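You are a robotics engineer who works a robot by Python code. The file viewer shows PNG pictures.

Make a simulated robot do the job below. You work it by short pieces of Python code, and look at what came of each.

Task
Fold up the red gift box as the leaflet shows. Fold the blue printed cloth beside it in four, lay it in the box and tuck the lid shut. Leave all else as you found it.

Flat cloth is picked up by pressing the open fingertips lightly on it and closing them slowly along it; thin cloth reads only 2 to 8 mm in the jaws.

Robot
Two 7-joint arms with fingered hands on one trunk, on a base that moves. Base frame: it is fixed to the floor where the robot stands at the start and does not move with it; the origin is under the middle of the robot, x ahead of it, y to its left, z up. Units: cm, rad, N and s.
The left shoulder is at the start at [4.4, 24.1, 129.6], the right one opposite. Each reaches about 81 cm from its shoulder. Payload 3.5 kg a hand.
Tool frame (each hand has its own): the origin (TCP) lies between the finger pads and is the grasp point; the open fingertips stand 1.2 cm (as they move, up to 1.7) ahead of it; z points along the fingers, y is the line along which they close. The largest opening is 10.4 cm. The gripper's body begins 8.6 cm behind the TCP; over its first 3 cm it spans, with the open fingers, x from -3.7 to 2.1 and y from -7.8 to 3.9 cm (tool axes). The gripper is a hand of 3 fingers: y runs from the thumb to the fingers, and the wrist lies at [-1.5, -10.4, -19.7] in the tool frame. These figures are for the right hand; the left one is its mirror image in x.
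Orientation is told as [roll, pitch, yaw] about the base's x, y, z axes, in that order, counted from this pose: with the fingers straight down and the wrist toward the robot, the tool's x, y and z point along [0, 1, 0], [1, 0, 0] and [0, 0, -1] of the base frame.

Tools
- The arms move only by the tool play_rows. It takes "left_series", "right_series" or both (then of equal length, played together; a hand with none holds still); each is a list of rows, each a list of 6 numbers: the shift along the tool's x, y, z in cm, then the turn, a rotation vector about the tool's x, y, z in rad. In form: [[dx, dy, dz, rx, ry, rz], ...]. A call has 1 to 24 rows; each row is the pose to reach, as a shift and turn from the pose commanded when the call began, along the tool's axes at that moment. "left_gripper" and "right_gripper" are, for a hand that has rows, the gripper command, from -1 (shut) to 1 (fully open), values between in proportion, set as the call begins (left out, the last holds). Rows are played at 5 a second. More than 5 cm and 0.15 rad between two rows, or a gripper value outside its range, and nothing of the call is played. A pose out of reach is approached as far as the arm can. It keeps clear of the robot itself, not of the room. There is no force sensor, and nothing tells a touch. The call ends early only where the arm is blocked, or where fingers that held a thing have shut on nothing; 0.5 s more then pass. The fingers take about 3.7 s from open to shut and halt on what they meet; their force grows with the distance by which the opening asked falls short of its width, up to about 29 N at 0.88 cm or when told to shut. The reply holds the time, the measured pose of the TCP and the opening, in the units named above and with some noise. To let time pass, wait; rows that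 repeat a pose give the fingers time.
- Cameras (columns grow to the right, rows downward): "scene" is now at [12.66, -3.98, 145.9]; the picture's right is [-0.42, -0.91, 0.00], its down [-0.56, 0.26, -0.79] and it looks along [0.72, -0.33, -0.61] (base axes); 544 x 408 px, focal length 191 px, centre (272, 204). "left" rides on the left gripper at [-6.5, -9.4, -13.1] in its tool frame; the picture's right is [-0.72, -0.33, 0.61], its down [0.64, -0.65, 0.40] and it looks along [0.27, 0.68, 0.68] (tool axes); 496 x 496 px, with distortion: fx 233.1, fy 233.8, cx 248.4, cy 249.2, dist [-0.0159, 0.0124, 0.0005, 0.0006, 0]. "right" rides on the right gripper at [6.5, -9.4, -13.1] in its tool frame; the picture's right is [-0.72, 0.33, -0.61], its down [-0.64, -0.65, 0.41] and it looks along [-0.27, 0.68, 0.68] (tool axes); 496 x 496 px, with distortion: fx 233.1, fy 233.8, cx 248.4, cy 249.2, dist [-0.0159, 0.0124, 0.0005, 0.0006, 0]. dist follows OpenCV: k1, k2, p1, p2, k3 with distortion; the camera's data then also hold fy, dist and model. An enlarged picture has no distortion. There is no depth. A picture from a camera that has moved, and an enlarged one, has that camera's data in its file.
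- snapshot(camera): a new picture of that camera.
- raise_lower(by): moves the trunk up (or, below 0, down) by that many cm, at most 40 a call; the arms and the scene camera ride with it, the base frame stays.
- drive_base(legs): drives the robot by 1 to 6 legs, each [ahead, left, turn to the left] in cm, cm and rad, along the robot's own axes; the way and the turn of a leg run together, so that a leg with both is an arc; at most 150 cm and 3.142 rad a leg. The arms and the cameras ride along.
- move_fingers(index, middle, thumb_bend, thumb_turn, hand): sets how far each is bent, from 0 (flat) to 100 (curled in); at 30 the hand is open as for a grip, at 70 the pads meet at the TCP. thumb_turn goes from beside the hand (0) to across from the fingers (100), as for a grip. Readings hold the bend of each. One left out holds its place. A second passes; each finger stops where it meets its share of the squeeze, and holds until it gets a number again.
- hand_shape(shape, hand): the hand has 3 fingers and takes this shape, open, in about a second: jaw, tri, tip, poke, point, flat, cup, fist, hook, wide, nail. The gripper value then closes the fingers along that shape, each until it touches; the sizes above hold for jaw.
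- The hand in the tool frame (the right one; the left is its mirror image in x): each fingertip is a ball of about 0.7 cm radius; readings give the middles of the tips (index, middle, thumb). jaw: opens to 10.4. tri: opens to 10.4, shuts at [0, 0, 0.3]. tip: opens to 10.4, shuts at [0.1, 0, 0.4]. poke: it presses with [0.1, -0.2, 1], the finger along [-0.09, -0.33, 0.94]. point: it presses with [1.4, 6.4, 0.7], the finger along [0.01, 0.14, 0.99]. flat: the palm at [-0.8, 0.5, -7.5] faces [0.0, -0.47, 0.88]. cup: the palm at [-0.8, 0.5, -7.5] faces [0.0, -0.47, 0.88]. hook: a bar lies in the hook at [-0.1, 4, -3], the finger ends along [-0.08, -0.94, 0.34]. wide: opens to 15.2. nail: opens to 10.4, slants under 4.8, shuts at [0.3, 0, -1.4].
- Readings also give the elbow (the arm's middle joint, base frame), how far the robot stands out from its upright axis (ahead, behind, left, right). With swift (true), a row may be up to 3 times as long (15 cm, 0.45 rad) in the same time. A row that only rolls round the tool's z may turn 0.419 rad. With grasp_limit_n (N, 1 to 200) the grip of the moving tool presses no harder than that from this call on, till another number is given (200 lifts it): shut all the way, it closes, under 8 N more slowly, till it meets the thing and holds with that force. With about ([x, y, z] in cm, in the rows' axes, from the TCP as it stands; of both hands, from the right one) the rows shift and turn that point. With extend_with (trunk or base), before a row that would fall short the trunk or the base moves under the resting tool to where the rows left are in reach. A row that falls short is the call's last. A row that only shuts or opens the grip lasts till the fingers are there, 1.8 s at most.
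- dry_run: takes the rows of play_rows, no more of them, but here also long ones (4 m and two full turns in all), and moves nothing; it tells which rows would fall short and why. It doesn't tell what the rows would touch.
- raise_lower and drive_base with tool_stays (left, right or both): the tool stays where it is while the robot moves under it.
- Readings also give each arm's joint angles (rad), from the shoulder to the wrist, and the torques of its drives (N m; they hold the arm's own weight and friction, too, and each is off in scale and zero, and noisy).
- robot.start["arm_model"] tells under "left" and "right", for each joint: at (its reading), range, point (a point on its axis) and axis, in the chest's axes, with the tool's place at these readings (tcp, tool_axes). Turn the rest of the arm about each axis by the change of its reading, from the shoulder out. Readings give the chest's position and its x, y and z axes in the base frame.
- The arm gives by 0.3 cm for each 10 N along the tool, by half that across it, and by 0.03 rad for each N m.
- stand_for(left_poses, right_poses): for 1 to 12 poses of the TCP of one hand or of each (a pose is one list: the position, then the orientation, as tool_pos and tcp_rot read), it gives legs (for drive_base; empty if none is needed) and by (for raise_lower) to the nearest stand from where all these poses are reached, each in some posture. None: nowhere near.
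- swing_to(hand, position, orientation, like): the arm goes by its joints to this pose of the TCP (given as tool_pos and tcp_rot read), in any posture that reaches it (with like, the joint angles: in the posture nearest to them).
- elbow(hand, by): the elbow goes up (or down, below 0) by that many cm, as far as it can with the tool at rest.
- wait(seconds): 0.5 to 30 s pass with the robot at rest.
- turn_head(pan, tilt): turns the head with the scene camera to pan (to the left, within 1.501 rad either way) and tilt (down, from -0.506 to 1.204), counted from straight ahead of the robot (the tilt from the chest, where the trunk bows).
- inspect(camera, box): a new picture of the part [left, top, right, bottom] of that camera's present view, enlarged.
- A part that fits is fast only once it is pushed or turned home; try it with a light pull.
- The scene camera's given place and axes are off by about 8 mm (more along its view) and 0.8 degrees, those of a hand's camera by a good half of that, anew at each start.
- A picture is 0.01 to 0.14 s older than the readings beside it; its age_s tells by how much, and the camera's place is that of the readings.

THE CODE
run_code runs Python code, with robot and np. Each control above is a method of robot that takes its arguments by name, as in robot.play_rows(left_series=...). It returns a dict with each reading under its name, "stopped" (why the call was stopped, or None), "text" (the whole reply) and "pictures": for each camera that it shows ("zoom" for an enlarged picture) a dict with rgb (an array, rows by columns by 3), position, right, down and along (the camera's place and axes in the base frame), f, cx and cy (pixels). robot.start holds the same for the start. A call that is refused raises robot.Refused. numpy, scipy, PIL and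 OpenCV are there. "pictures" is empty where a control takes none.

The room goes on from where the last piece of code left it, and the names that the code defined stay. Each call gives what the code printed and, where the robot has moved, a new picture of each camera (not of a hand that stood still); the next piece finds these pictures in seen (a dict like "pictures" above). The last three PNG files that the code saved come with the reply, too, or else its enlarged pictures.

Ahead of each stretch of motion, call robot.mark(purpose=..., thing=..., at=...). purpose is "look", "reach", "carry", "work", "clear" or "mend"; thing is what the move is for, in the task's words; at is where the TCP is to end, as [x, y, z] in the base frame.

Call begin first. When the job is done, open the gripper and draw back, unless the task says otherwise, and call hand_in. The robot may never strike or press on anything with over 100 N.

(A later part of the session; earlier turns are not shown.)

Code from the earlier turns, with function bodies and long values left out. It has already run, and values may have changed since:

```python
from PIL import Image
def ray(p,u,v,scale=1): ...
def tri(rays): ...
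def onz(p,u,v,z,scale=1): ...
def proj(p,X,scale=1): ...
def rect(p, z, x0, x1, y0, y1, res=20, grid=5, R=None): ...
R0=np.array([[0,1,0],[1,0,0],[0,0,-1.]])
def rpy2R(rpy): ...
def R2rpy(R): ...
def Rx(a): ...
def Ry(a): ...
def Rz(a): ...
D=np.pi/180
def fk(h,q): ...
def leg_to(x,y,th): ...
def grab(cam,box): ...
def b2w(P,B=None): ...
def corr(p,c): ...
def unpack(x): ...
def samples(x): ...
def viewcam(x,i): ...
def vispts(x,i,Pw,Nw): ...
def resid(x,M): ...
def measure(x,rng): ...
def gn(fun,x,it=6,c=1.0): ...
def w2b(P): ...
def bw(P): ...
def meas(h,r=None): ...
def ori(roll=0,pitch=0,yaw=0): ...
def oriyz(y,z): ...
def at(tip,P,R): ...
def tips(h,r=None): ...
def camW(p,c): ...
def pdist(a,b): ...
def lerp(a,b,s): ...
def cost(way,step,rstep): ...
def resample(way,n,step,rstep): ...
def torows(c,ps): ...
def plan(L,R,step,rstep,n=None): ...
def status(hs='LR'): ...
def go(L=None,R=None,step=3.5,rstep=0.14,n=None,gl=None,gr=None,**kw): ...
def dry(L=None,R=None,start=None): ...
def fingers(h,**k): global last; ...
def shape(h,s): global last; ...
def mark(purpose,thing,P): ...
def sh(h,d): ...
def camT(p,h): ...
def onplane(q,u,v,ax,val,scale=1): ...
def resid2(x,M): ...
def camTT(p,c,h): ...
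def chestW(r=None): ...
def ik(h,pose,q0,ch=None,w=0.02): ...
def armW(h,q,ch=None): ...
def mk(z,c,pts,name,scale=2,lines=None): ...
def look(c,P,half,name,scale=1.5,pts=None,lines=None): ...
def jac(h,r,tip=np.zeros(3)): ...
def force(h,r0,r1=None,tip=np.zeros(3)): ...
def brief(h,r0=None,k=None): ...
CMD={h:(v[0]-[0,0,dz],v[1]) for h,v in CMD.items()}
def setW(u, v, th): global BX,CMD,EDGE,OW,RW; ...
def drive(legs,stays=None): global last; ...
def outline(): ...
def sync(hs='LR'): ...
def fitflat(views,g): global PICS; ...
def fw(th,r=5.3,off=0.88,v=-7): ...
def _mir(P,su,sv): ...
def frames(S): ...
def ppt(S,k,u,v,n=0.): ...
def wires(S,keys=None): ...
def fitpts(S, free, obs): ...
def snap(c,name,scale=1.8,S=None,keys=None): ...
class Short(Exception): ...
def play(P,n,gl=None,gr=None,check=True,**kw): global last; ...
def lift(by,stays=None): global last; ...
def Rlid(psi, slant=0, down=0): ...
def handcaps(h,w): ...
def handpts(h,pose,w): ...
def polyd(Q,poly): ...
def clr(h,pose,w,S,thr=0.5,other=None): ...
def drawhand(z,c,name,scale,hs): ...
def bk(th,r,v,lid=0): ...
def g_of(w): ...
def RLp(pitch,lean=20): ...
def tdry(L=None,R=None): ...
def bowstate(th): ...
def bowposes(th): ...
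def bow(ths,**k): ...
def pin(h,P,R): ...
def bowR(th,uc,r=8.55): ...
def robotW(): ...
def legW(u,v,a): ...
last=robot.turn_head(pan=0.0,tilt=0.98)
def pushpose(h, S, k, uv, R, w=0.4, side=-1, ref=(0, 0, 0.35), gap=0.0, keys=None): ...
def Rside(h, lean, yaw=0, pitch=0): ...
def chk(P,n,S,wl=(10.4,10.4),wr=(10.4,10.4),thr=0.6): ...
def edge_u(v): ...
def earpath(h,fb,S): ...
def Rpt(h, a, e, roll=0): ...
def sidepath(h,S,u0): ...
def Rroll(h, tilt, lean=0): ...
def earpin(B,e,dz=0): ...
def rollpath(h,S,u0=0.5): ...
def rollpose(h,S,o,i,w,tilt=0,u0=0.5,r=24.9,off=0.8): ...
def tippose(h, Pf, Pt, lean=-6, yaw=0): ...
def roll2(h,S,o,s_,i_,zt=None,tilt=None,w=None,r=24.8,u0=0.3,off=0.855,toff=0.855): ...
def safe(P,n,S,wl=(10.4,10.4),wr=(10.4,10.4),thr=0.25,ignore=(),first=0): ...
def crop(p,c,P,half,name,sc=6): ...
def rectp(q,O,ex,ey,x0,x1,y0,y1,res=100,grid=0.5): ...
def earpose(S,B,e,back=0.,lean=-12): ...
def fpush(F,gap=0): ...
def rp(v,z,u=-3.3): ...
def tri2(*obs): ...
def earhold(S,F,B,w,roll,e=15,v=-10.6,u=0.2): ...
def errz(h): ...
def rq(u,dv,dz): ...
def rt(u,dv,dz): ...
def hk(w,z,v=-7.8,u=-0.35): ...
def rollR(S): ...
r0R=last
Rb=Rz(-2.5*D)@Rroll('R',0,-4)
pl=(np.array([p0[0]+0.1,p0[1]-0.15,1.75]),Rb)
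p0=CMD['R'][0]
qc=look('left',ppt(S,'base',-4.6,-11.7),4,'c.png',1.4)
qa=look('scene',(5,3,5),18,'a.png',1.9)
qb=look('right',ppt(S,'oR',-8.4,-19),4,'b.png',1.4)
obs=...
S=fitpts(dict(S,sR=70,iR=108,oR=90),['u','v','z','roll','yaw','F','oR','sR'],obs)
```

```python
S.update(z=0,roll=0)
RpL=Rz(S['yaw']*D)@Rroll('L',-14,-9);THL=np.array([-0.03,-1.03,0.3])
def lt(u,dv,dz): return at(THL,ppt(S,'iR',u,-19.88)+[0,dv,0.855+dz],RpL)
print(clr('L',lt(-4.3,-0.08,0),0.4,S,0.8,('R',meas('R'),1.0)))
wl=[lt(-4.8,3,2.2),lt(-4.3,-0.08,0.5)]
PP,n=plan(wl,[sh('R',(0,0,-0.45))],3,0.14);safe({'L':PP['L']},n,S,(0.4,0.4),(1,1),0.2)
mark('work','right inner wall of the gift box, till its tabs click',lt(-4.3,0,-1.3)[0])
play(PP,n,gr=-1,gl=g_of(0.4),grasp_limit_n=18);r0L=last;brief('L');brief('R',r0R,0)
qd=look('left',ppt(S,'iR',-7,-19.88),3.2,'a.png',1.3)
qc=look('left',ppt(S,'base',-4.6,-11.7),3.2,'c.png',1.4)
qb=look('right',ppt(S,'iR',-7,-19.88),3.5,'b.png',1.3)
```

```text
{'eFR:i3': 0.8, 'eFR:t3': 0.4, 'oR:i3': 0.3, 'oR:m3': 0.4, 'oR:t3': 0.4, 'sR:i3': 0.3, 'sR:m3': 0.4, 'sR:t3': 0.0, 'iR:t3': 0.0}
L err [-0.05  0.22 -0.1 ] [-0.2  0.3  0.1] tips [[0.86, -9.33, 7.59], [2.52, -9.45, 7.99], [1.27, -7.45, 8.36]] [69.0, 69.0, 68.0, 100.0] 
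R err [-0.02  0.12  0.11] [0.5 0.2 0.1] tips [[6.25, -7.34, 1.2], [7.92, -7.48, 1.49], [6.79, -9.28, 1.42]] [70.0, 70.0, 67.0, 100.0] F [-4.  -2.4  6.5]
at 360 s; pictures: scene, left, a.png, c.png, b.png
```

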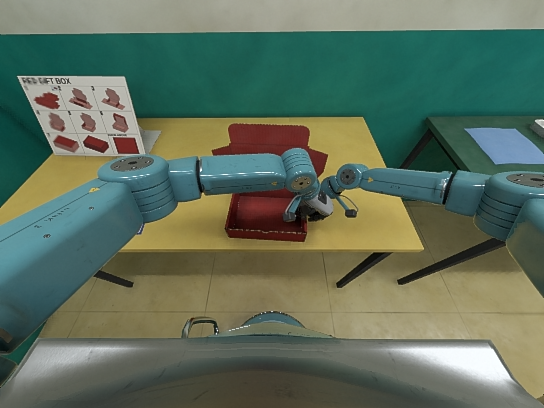

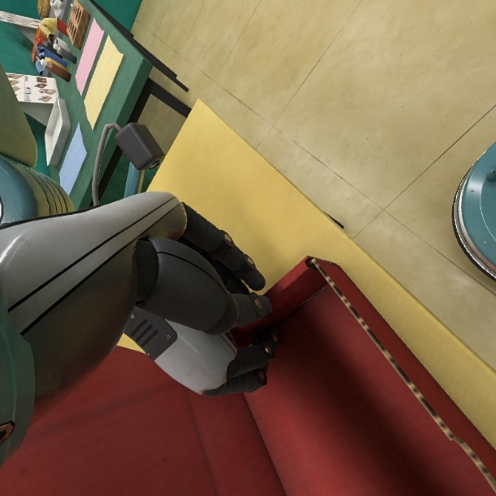

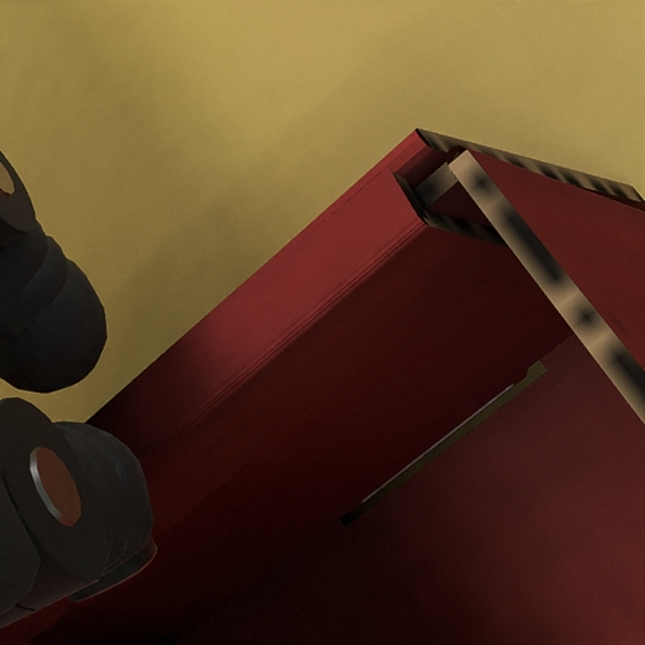

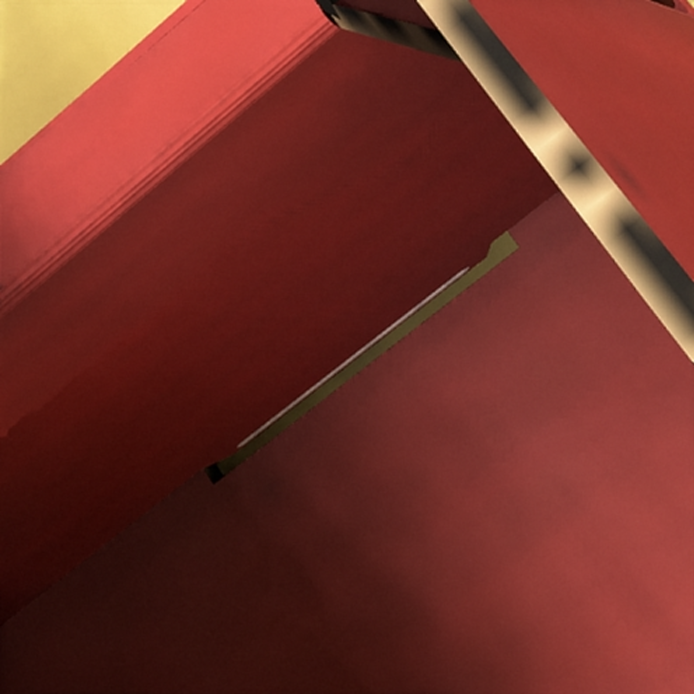

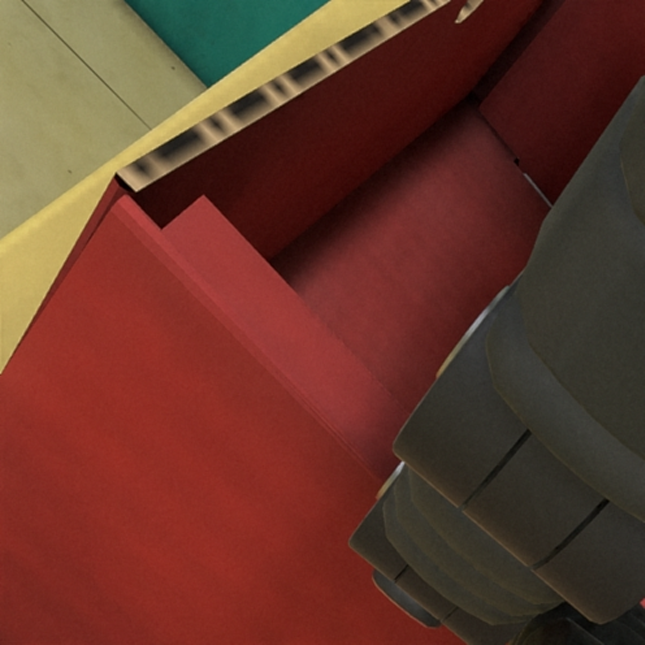

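```python
go(L=[lt(-4.3,-0.4,0.1),lt(-4.3,-0.3,-1.2)],n=4);brief('L',r0L,2);brief('R',r0R,0)
qd=look('left',ppt(S,'iR',-7,-19.88),3.2,'a.png',1.3)
qc=look('left',ppt(S,'base',-4.6,-11.7),3.2,'c.png',1.4)
qb=look('right',ppt(S,'iR',-7,-19.88),3.5,'b.png',1.3)
```

```text
L err [-0.04  0.35 -0.09] [-0.3  0.2  0.2] tips [[0.87, -9.42, 5.9], [2.58, -9.62, 6.23], [1.42, -7.29, 6.64]] [68.0, 68.0, 68.0, 100.0] F [0.5 2.  2.3]
R err [-0.01  0.06  0.11] [0.5 0.1 0.1] tips [[6.22, -7.42, 1.25], [7.93, -7.53, 1.49], [6.8, -9.33, 1.42]] [69.0, 70.0, 67.0, 100.0] F [-4.1 -4.4  7.3]
at 361 s; pictures: scene, left, a.png, c.png, b.png
```

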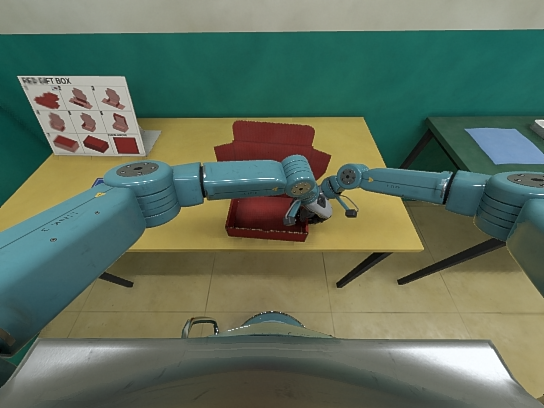

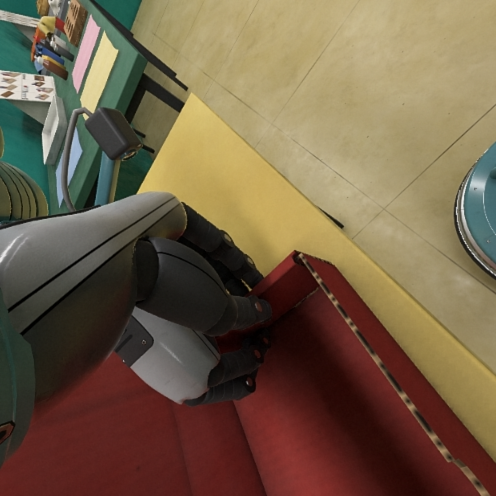

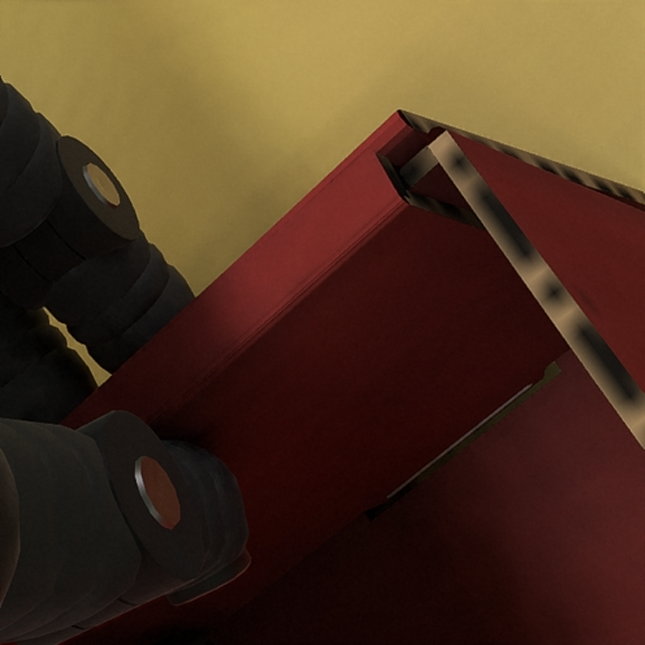

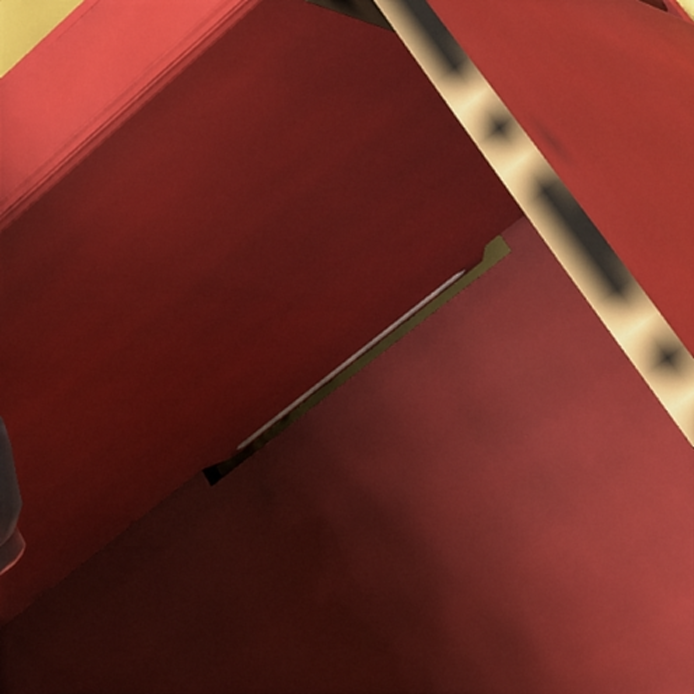

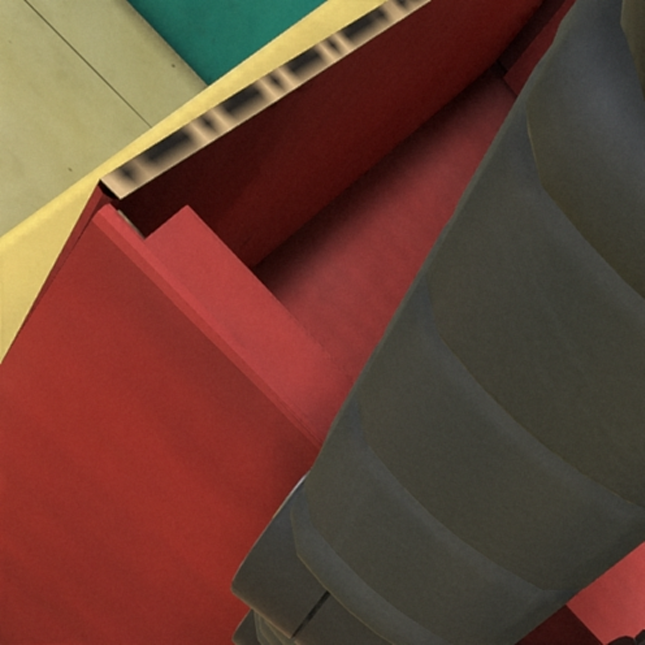

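```python
Ps=ppt(S,'base',-4.6,-11.7)
b=rectp(qc,(0,0,0.27),(0,1,0),(1,0,0),Ps[1]-1,Ps[1]+1,Ps[0]-2.2,Ps[0]+2.2,190,0.25)
Image.fromarray(b).save('a.png');d=qc['position']-Ps;print(d,d[1]/d[2])
Rb=Rz(S['yaw']*D);O=ppt(S,'base',-8.4,0);O[2]=0
a=rectp(qd,O,Rb[:,1],(0,0,1),-13.5,-10.5,5.3,8.3,220)
Image.fromarray(a).save('b.png')
print(tri2((qd,1.3,(408,203)),(qb,1.3,(187,207))),tri2((qd,1.3,(399,111)),(qb,1.3,(102,207))),tri2((qd,1.3,(377,153)),(qb,1.3,(143,239))))
```

```text
[-8.204  5.498 20.351] 0.2701771778080637
(array([-2.79, -7.88,  7.11]), [0.1, 0.1]) (array([-3.25, -8.67,  7.01]), [0.09, 0.09]) (array([-2.83, -8.54,  6.98]), [0.11, 0.11])
at 361 s; pictures: a.png, b.png
```

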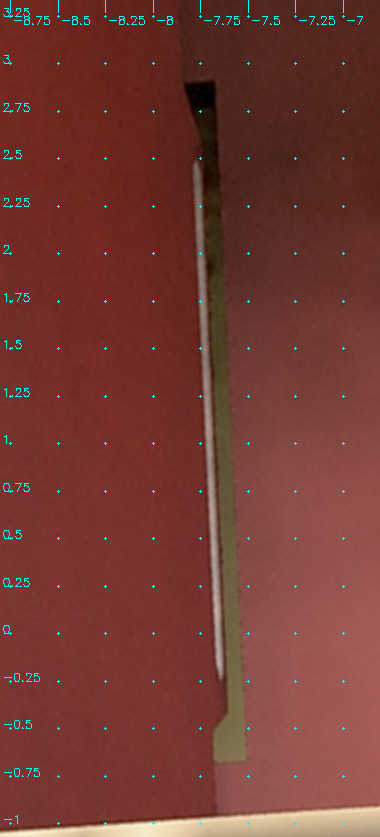

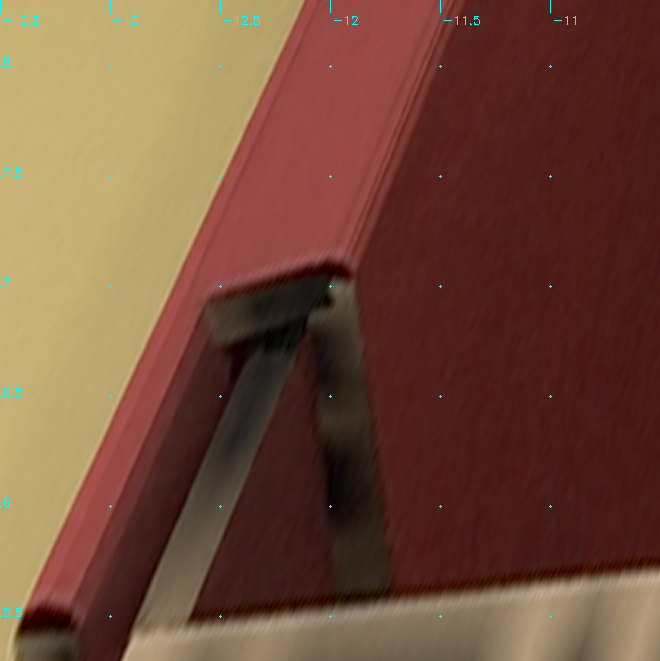

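```python
mark('mend','right inner wall of the gift box, till its tabs click',lt(-4.3,-0.5,-1.3)[0])
go(L=[lt(-4.3,-0.1,0.5),lt(-4.3,-0.55,0.45)],n=4);brief('L',r0L,2);brief('R',r0R,0)
qd=look('left',ppt(S,'iR',-7,-19.88),3.2,'a.png',1.3)
qb=look('right',ppt(S,'iR',-7,-19.88),3.5,'b.png',1.3)
```

```text
L err [-0.03  0.26 -0.08] [-0.4  0.2  0.2] tips [[0.89, -9.63, 7.68], [2.51, -9.83, 8.06], [1.3, -8.3, 8.24]] [69.0, 69.0, 68.0, 100.0] F [ 0.  -0.5 -0.3]
R err [-0.   0.1  0.1] [0.5 0.2 0.1] tips [[6.22, -7.38, 1.24], [7.93, -7.49, 1.48], [6.81, -9.29, 1.41]] [69.0, 70.0, 67.0, 100.0] F [-3.7 -2.4  6.2]
at 363 s; pictures: scene, left, a.png, b.png
```

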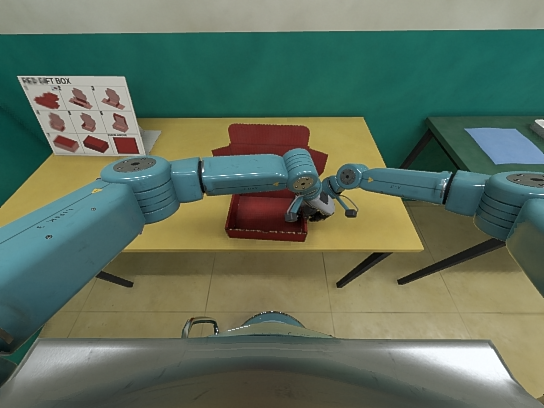

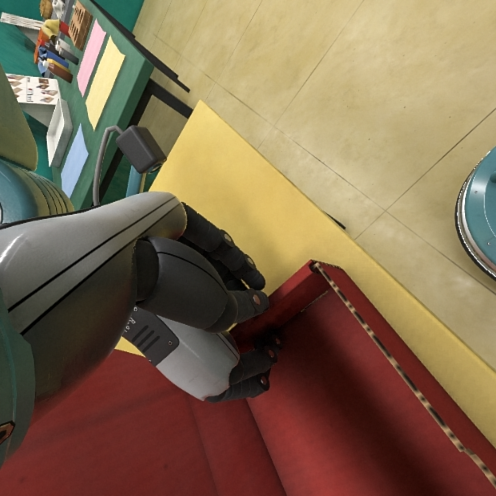

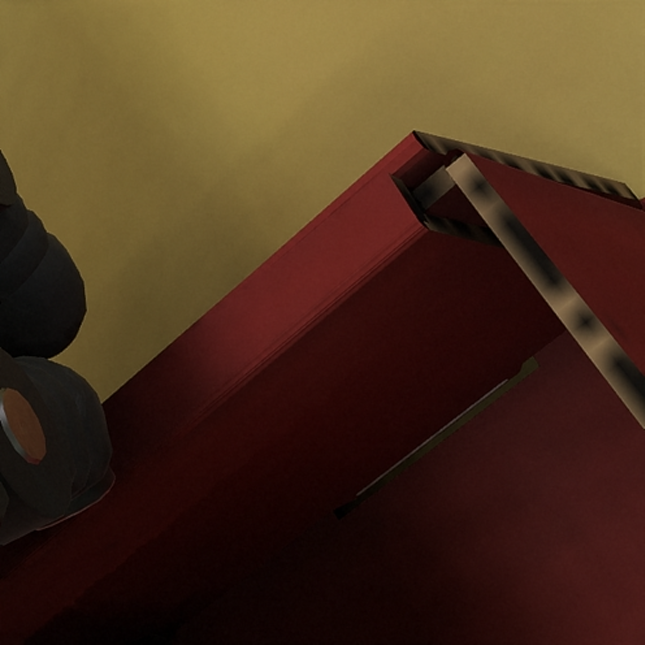

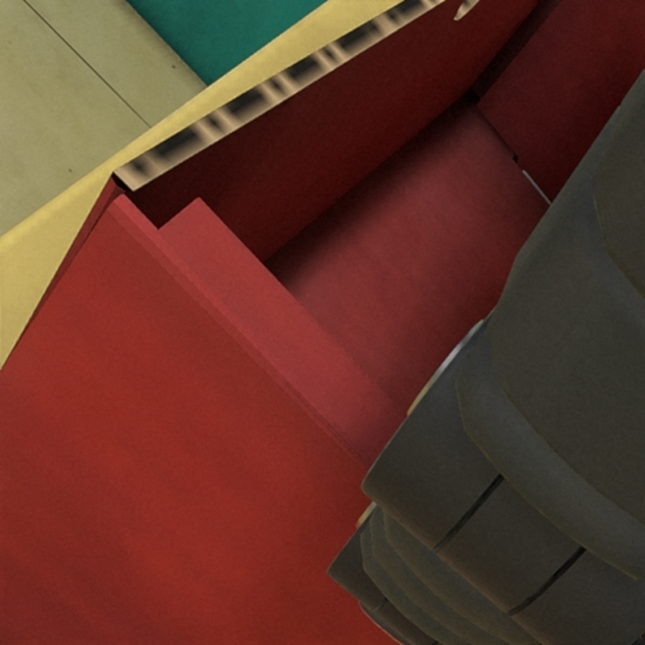

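```python
print(tri2((qd,1.3,(425,226)),(qb,1.3,(200,198))),tri2((qd,1.3,(414,131)),(qb,1.3,(119,196))))
RpL=Rz(S['yaw']*D)@Rroll('L',-6,-5);THL=np.array([0,-0.75,0.3])
go(L=[lt(-4.3,-0.45,0.45)],n=3,gl=-1,grasp_limit_n=18);brief('L',r0L,2);r0L=last;print(last['left_fingertips'],ppt(S,'iR',-4.3,-19.88))
qd=look('left',ppt(S,'iR',-6,-19.88),3.2,'a.png',1.3)
```

```text
(array([-2.77, -7.62,  7.13]), [0.1, 0.1]) (array([-3.23, -8.4 ,  7.04]), [0.08, 0.08])
L err [-0.06  0.27 -0.14] [-0.4  0.2 -0.1] tips [[0.71, -8.98, 7.89], [2.48, -8.9, 8.27], [1.31, -8.14, 8.32]] [70.0, 71.0, 70.0, 100.0] F [ 0.6 -0.4 -1.2]
[[-0.66, 0.44, 0.45], [1.14, 0.28, 0.23], [-0.05, -0.45, 0.15]] [ 1.44  -7.647  7.045]
at 364 s; pictures: scene, left, a.png
```

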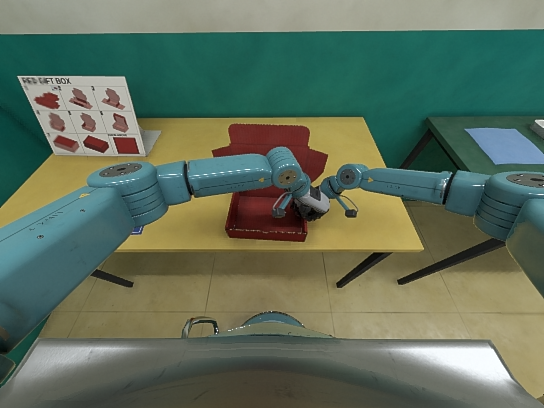

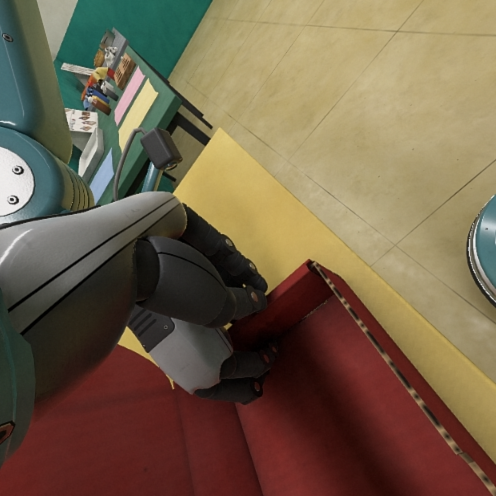

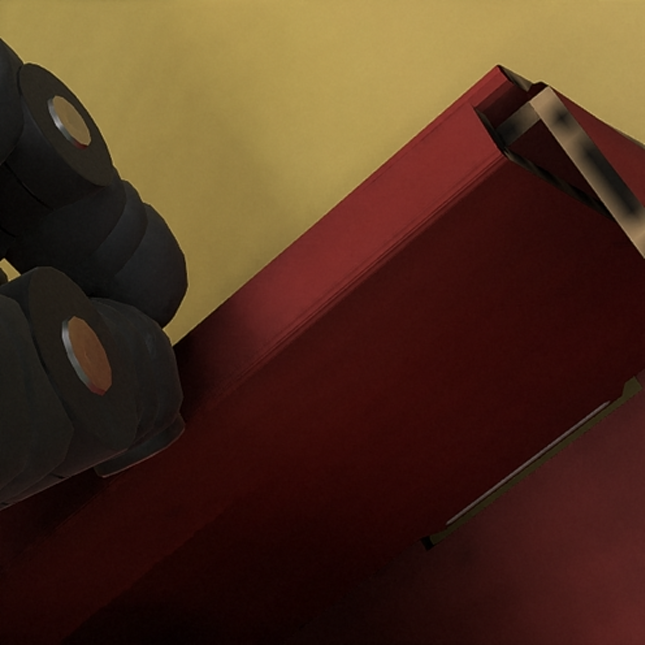

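```python
RpL=Rz(S['yaw']*D)@Ry(-8*D)@Rx(-3*D)@R0;THL=np.array([1.12,2.22,0.38])
def lt(u,v,z): return at(THL,(u,v,z),RpL)
pq=lt(0.2,-7.85,7.95)
print(pq[0],clr('L',pq,3.0,S,0.9,('R',meas('R'),1.0)))
a=CMD['L'];wl=[(a[0]+[-0.8,0,1.0],lerp(a,pq,0.15)[1]),(pq[0]+[0,0,1.6],lerp(a,pq,0.85)[1]),lt(0.2,-7.85,8.45)]
PP,n=plan(wl,None,3,0.145);print(n);safe(PP,n,S,(0,3),(1,1),0.15)
tdry(L=PP['L']+[lt(0.2,-7.85,6)])
```

```text
[-2.093 -8.877  8.075] {'F:t3': 0.5, 'eFR:m3': 0.4, 'eFR:t3': 0.7, 'oR:i3': 0.8, 'oR:m3': 0.3, 'oR:t3': 0.6, 'sR:i3': 0.8, 'sR:m3': 0.1, 'iR:m3': 0.1}
11
every row is in reach
at 364 s; pictures: scene
```

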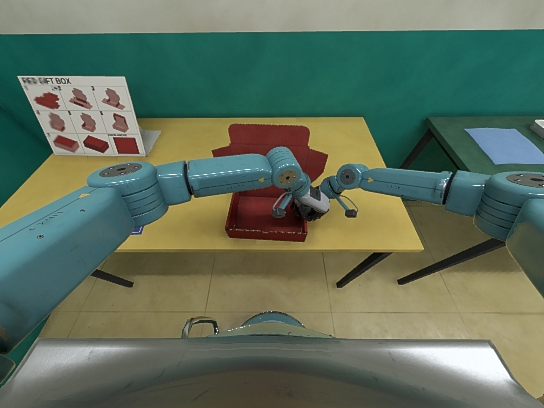

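```python
THL=np.array([1.12,2.82,0.38]);pq=lt(0.2,-7.95,7.95)
wl=[(a[0]+[-0.8,0,1.0],lerp(a,pq,0.15)[1]),(pq[0]+[0,0,1.6],lerp(a,pq,0.85)[1]),lt(0.2,-7.95,8.45)]
PP,n=plan(wl,None,3,0.145);safe(PP,n,S,(0,4.2),(1,1),0.15)
play(PP,n,gl=g_of(4.2),grasp_limit_n=30);r0L=last;brief('L')
qd=look('left',(-1,-7.8,7),4,'a.png',1.3)
qb=look('right',(-1,-7.8,7),4,'b.png',1.3)
```

```text
L err [-0.04  0.29 -0.08] [-0.5  0.3  0.3] tips [[0.04, -9.4, 8.31], [0.12, -7.67, 8.32], [-5.6, -8.57, 7.7]] [53.0, 54.0, 54.0, 100.0]
at 369 s; pictures: scene, left, a.png, b.png
```

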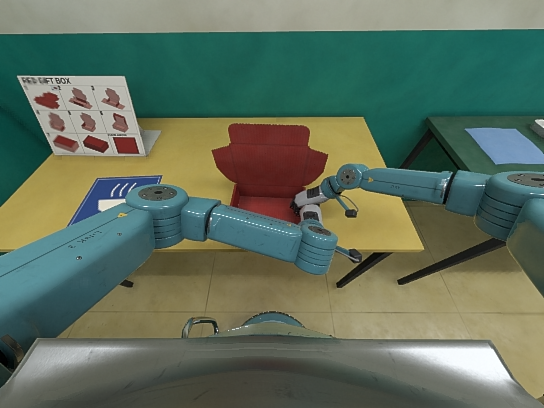

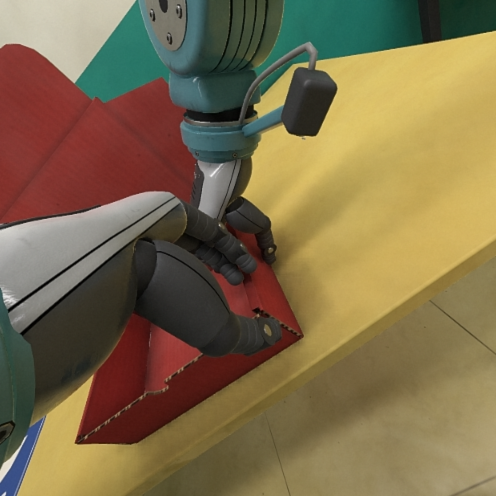

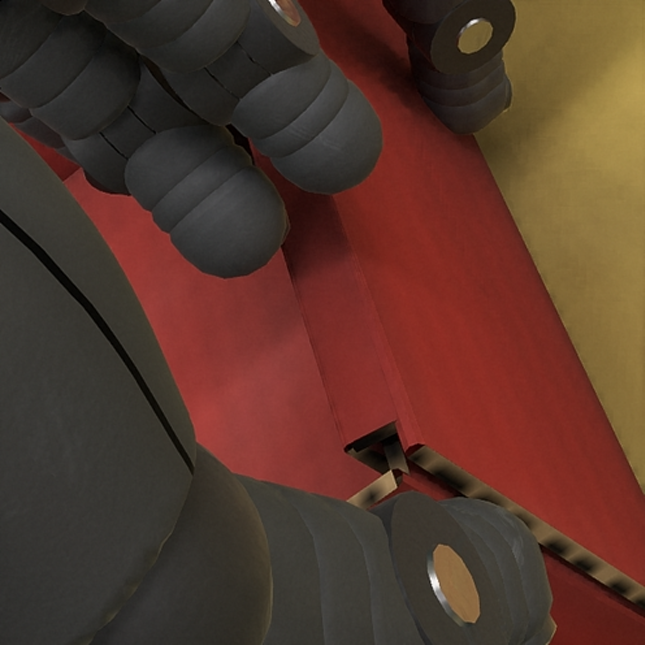

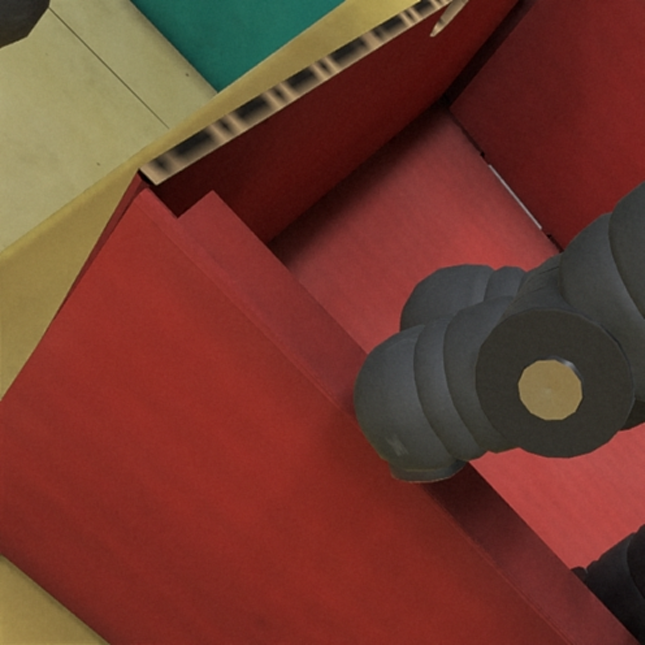

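```python
go(L=[lt(0.2,-8.25,8.0),lt(0.2,-8.2,6.6)],n=4);brief('L',r0L,1);brief('R',r0R,0)
qd=look('left',(-1,-7.8,7),4,'a.png',1.3)
qb=look('right',(-1,-7.8,7),4,'b.png',1.3)
```

```text
L err [0.11 0.27 1.02] [-0.4 -1.4  0.3] tips [[0.2, -9.67, 7.64], [0.14, -7.89, 7.96], [-5.42, -8.84, 6.86]] [53.0, 56.0, 53.0, 100.0] F [ 1.1  3.7 21.2]
R err [-0.09  0.1   0.06] [0.4 0.1 0.1] tips [[6.22, -7.36, 1.25], [7.92, -7.47, 1.49], [6.82, -9.36, 1.45]] [69.0, 70.0, 67.0, 100.0] F [-3.4 -2.7  4.4]
at 370 s; pictures: scene, left, a.png, b.png
```

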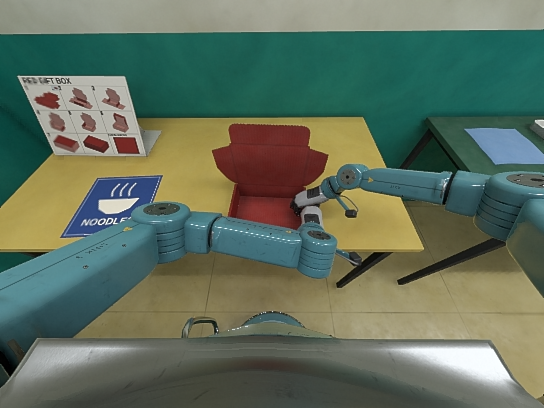

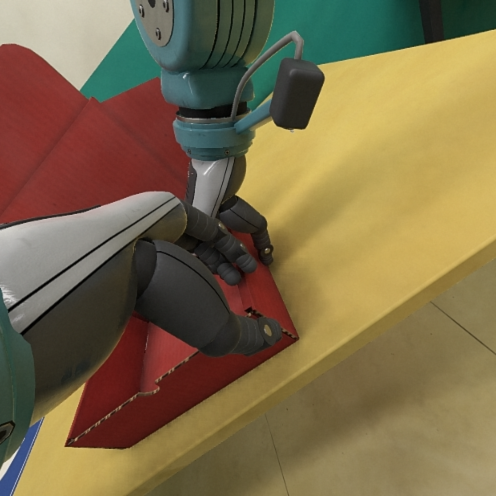

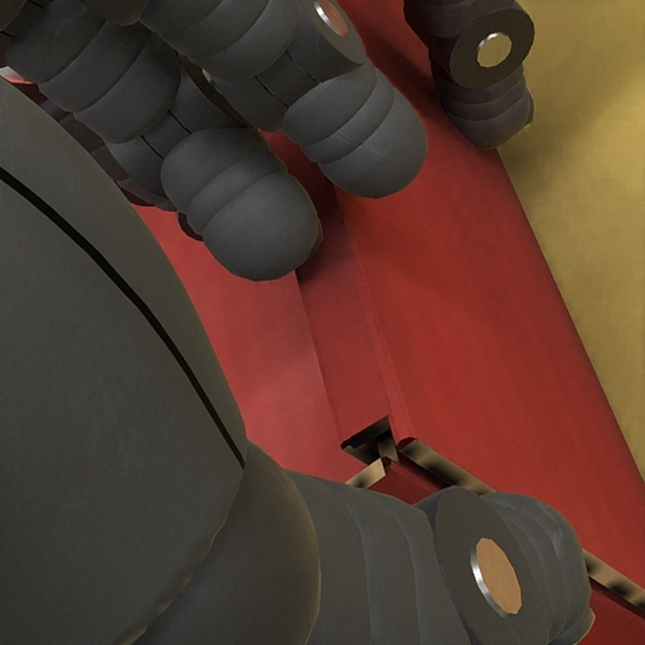

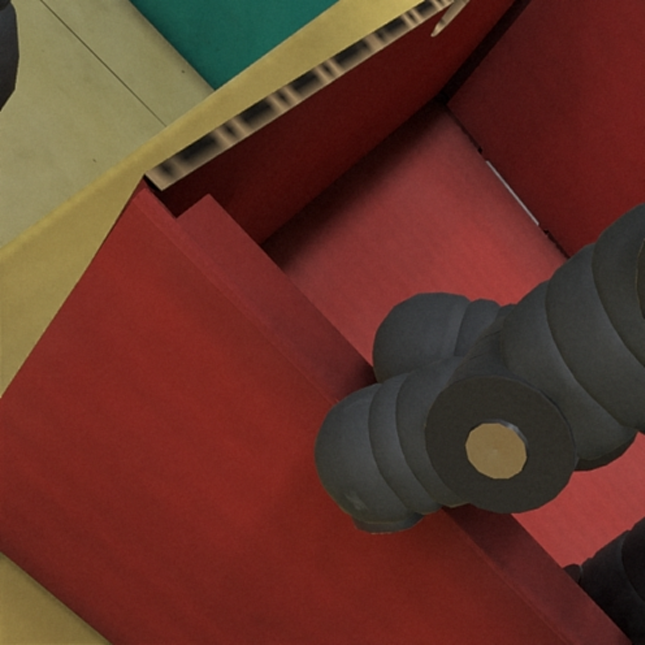

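```python
go(L=[lt(0.15,-8.15,5.75)],n=3);brief('L',r0L,1);brief('R',r0R,0)
qd=look('left',(-1,-7.8,7),4,'a.png',1.3)
qb=look('right',(-1,-7.8,7),4,'b.png',1.3)
```

```text
L err [0.17 0.03 1.83] [-0.7 -2.4  0.3] tips [[0.2, -9.85, 7.65], [0.07, -8.04, 7.83], [-5.4, -9.03, 6.77]] [53.0, 56.0, 53.0, 100.0] F [-0.5  3.7 33.8]
R err [-0.1   0.05  0.  ] [ 0.4 -0.  -0. ] tips [[6.2, -7.42, 1.19], [7.91, -7.53, 1.43], [6.8, -9.42, 1.39]] [69.0, 70.0, 67.0, 100.0] F [-2.1 -3.4  2.7]
at 371 s; pictures: scene, a.png, b.png
```

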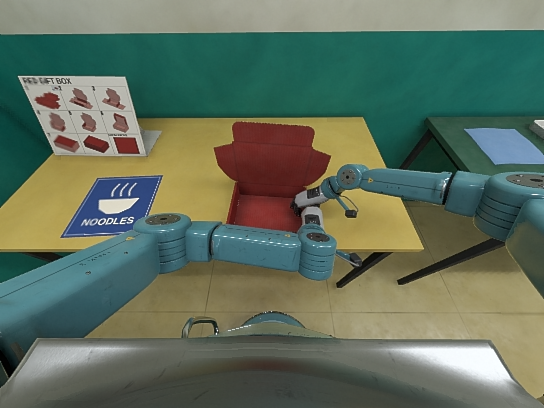

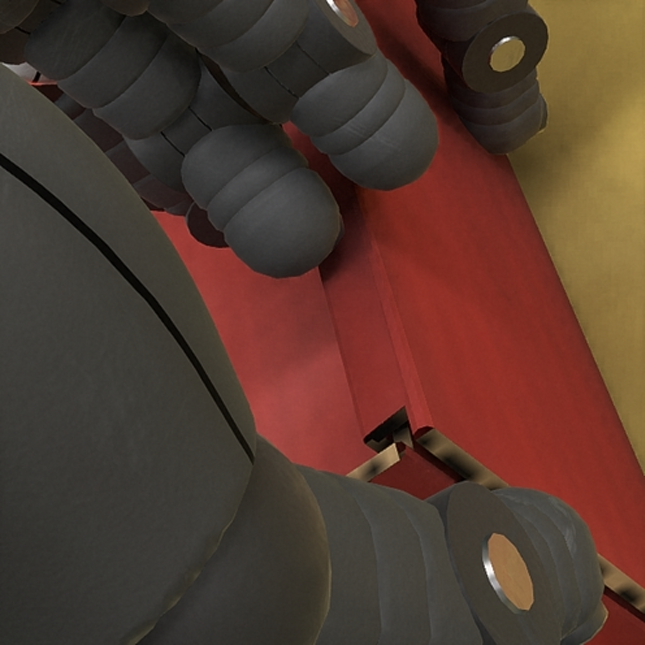

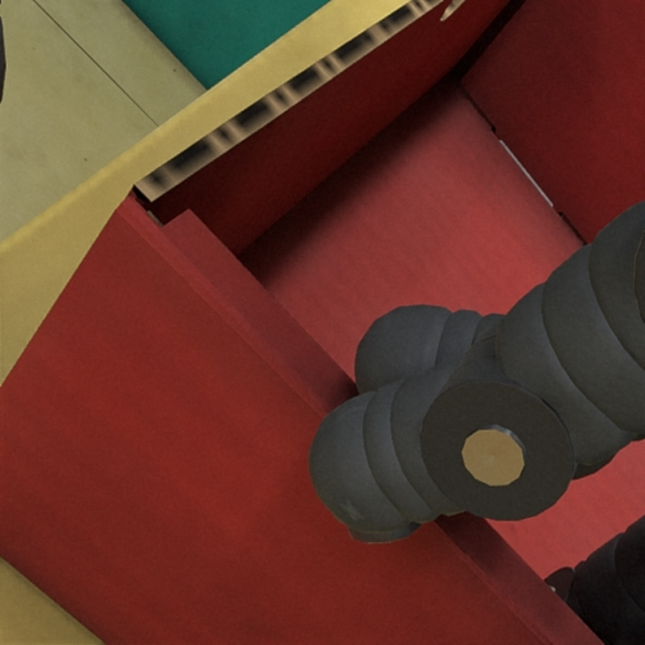

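```python
qd=look('left',(-2.8,-8.2,6.6),1.8,'c.png',1.3)
Rb=Rz(S['yaw']*D);O=ppt(S,'base',-8.4,0);O[2]=0
a=rectp(qd,O,Rb[:,1],(0,0,1),-13.5,-10.5,5.3,8.3,220)
Image.fromarray(a).save('b.png')
```

```text
at 371 s; pictures: c.png, b.png
```

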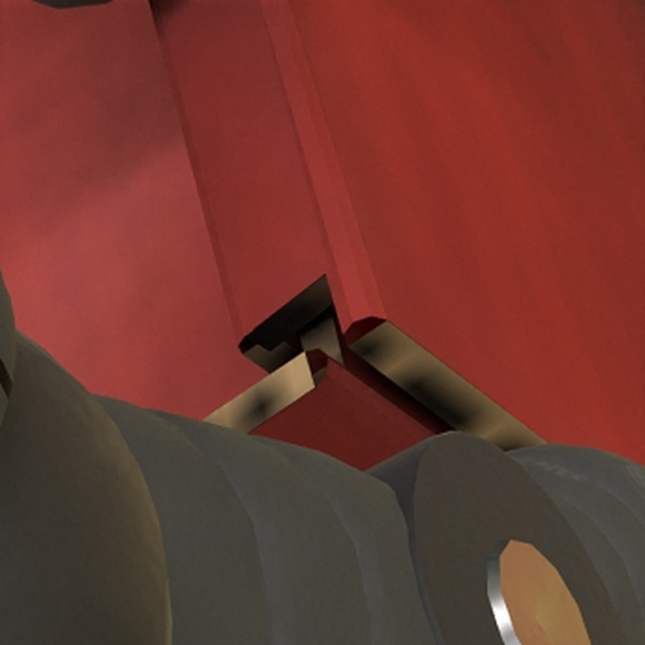

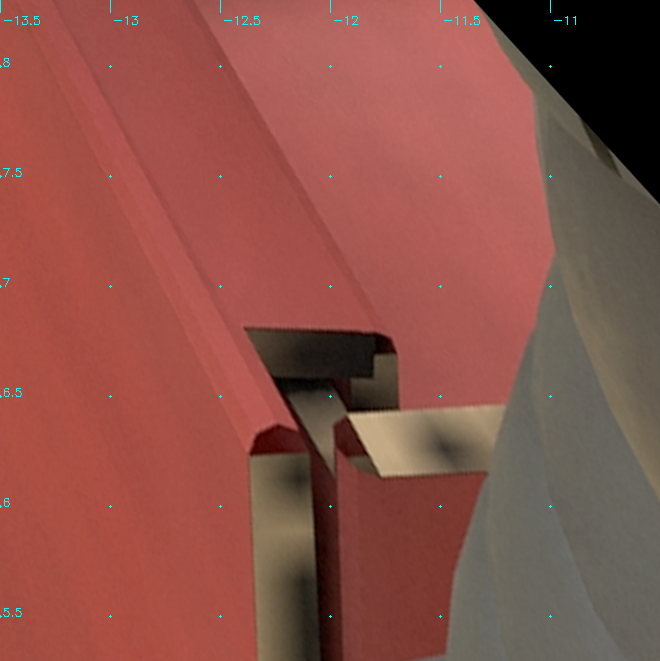

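```python
mark('clear','right wall of the gift box',(-2,0,12))
go(L=[lt(0.2,-8.1,9.0)],n=3)
go(L=[(np.array([-3.5,-1,11.5]),Rz(-25*D)@RpL)],R=[sh('R',(0,0,0.15))],n=5,gr=g_of(3.0));brief('L');brief('R',r0R,0)
qa=look('scene',(6,3,4),17,'a.png',1.9)
qd=look('left',ppt(S,'base',-2,-11.7),7,'c.png',1.4)
qb=look('right',ppt(S,'base',-3,11.7),6,'b.png',1.4)
```

```text
L err [-0.08  0.32 -0.08] [-0.4  0.2  0. ] tips [[-1.38, -2.53, 11.34], [-0.56, -1.01, 11.31], [-6.12, 0.63, 10.69]] [53.0, 54.0, 53.0, 100.0] 
R err [-0.06  0.04 -0.12] [0.5 0.2 0.1] tips [[6.29, -6.16, 1.07], [8.02, -6.39, 1.23], [6.6, -10.68, 1.14]] [58.0, 59.0, 59.0, 100.0] F [-3.  -1.1  0.8]
at 374 s; pictures: scene, right, left, a.png, c.png, b.png
```

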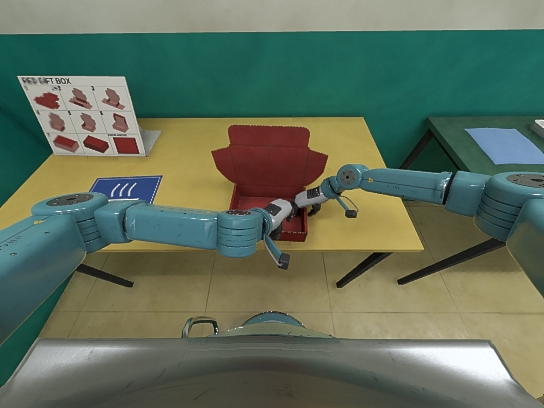

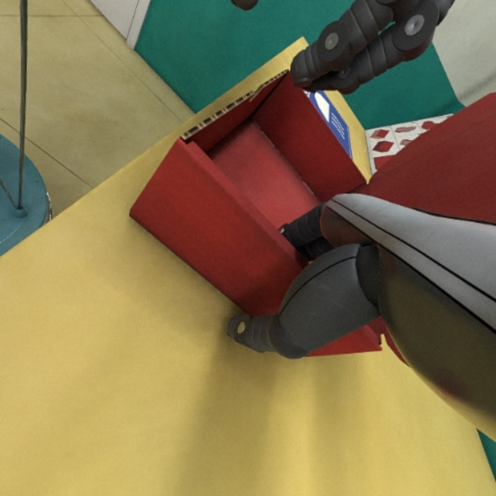

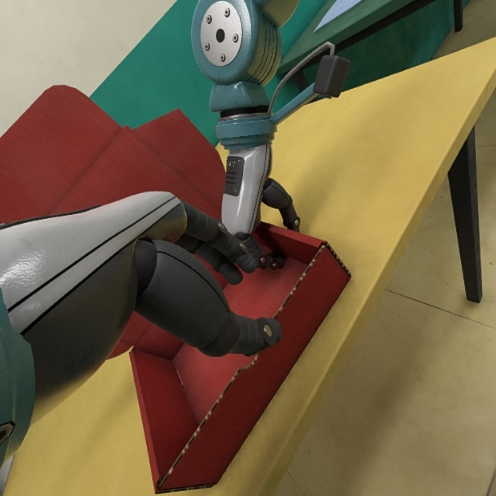

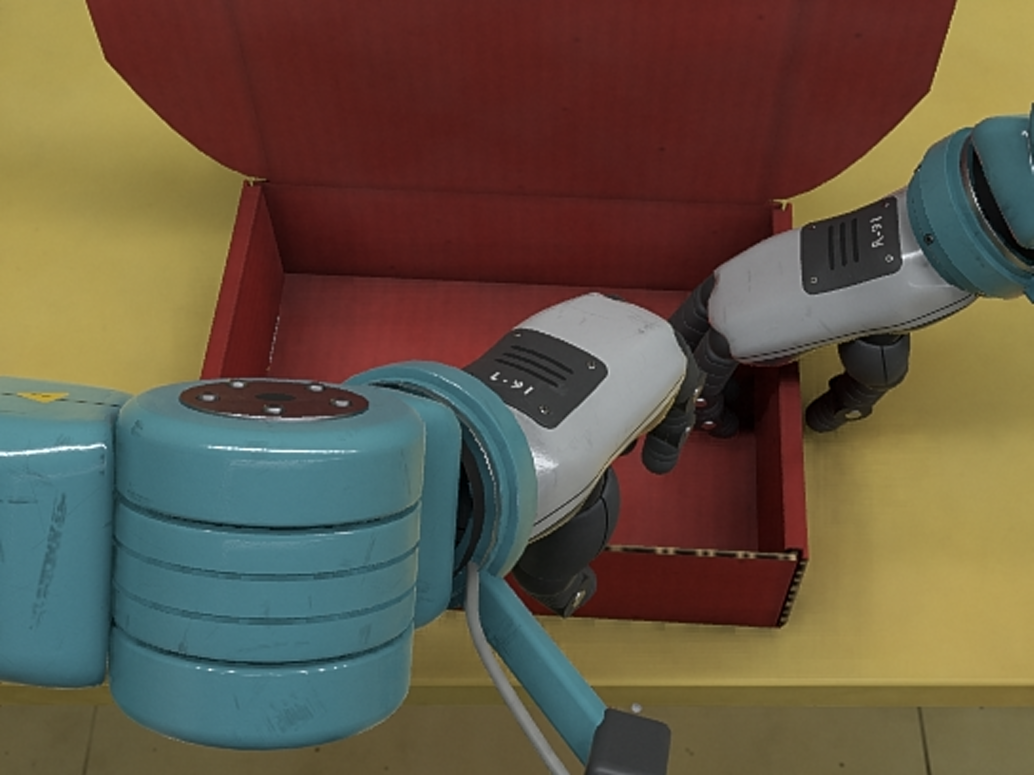

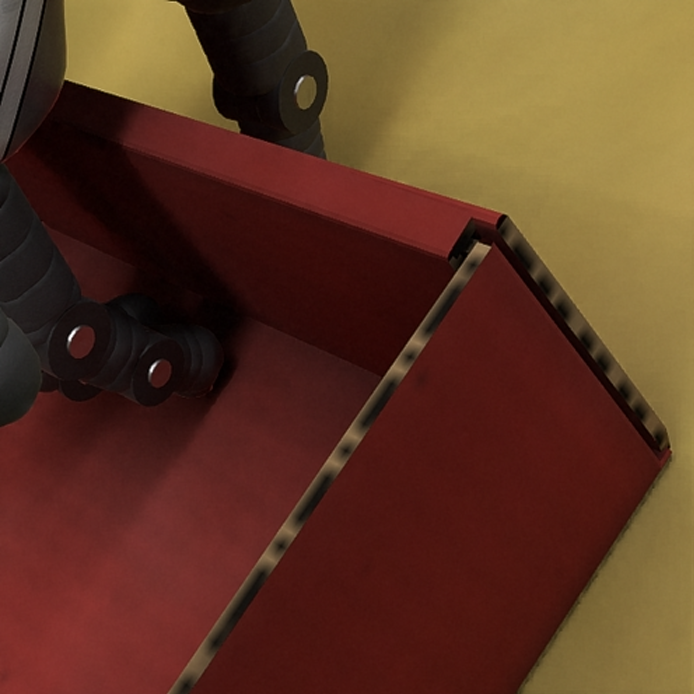

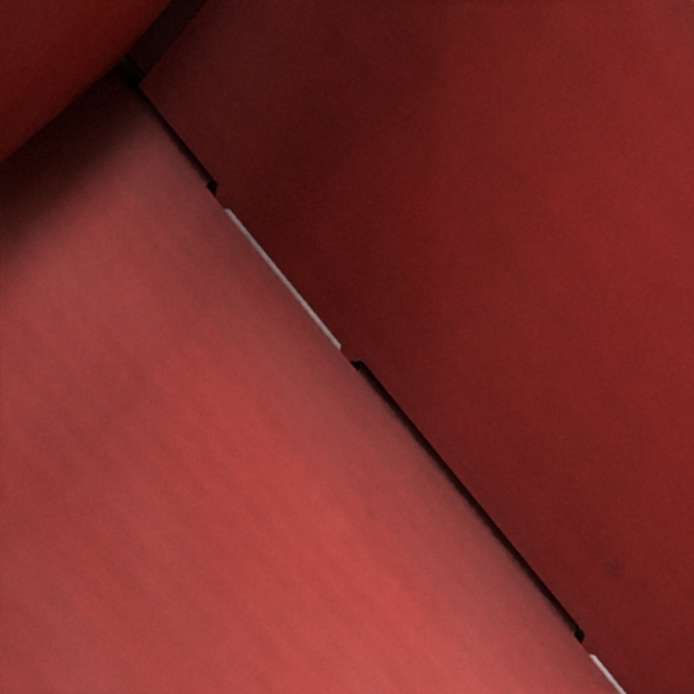

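```python
obs=[(qa,1.9,(784,626),'oR',-8.82,-12.32),(qa,1.9,(806,548),'oR',-8.82,-19.08),(qa,1.9,(790,205),'oR',8.82,-19.08),(qa,1.9,(246,181),'oL',8.82,19.08),(qa,1.9,(798,557),'F',-15.5,-12.1),(qd,1.4,(668,452),'oR',-8.82,-12.32),(qd,1.4,(503,218),'oR',-8.82,-19.08),(qb,1.4,(208,187),'base',-6.35,11.5),(qb,1.4,(354,368),'base',-2.8,11.5),(qb,1.4,(577,638),'base',2.8,11.5)]
S=fitpts(dict(S,sR=93,iR=87,sL=80,iL=99,oR=90,oL=89),['u','v','yaw','F','oR','oL'],obs)
rid=ppt(S,'iL',0,19.88);print(rid)
RpL=Rz((S['yaw']-17)*D)@Ry(-8*D)@Rx(-3*D)@R0;THL=np.array([-0.6,2.82,0.38])
pq=lt(rid[0],rid[1]+0.1,7.95);print(clr('L',pq,4.2,S,0.9,('R',meas('R'),3.0)))
wl=[(pq[0]+[-0.5,-2,2.2],RpL),lt(rid[0],rid[1]-0.15,8.5)]
PP,n=plan(wl,[sh('R',(0,0,-0.75))],3,0.145);safe({'L':PP['L']},n,S,(4.2,4.2),(3,3),0.15)
mark('mend','left inner wall of the gift box, till its tabs click',lt(rid[0],rid[1],6)[0])
play(PP,n);r0L=last;brief('L');brief('R',r0R,0)
qd=look('left',rid,4,'a.png',1.3)
qb=look('right',rid+[0,0,-2],7,'b.png',1.4)
qa=look('scene',rid,6,'c.png',1.5)
```

```text
{'u': 6.1, 'v': 3.8, 'yaw': -1.9, 'F': 88.2, 'oR': 89.0, 'oL': 90.2} res [-0.09 -0.02  0.09  0.3  -0.1  -0.2  -0.    0.01  0.07 -0.    0.04 -0.05
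 -0.02 -0.02  0.05  0.03  0.11  0.05 -0.01 -0.08]
[ 6.528 15.292  7.031]
{'oL:i3': 0.4, 'oL:m3': 0.5, 'oL:t3': 0.7, 'sL:i3': 0.1, 'sL:m3': 0.5, 'sL:t3': 0.7, 'iL:i3': 0.1}
L err [-0.08  0.3  -0.36] [-0.5 -0.   0. ] tips [[6.39, 15.42, 8.02], [6.99, 17.03, 7.99], [1.26, 17.9, 7.35]] [53.0, 54.0, 53.0, 100.0] 
R err [0.17 0.22 0.51] [ 1.1 -0.1 -0.1] tips [[6.43, -6.26, 1.1], [8.21, -6.19, 1.12], [6.87, -10.63, 1.04]] [60.0, 59.0, 58.0, 100.0] F [-2.  -1.6 11.6]
at 375 s; pictures: scene, left, a.png, b.png, c.png
```

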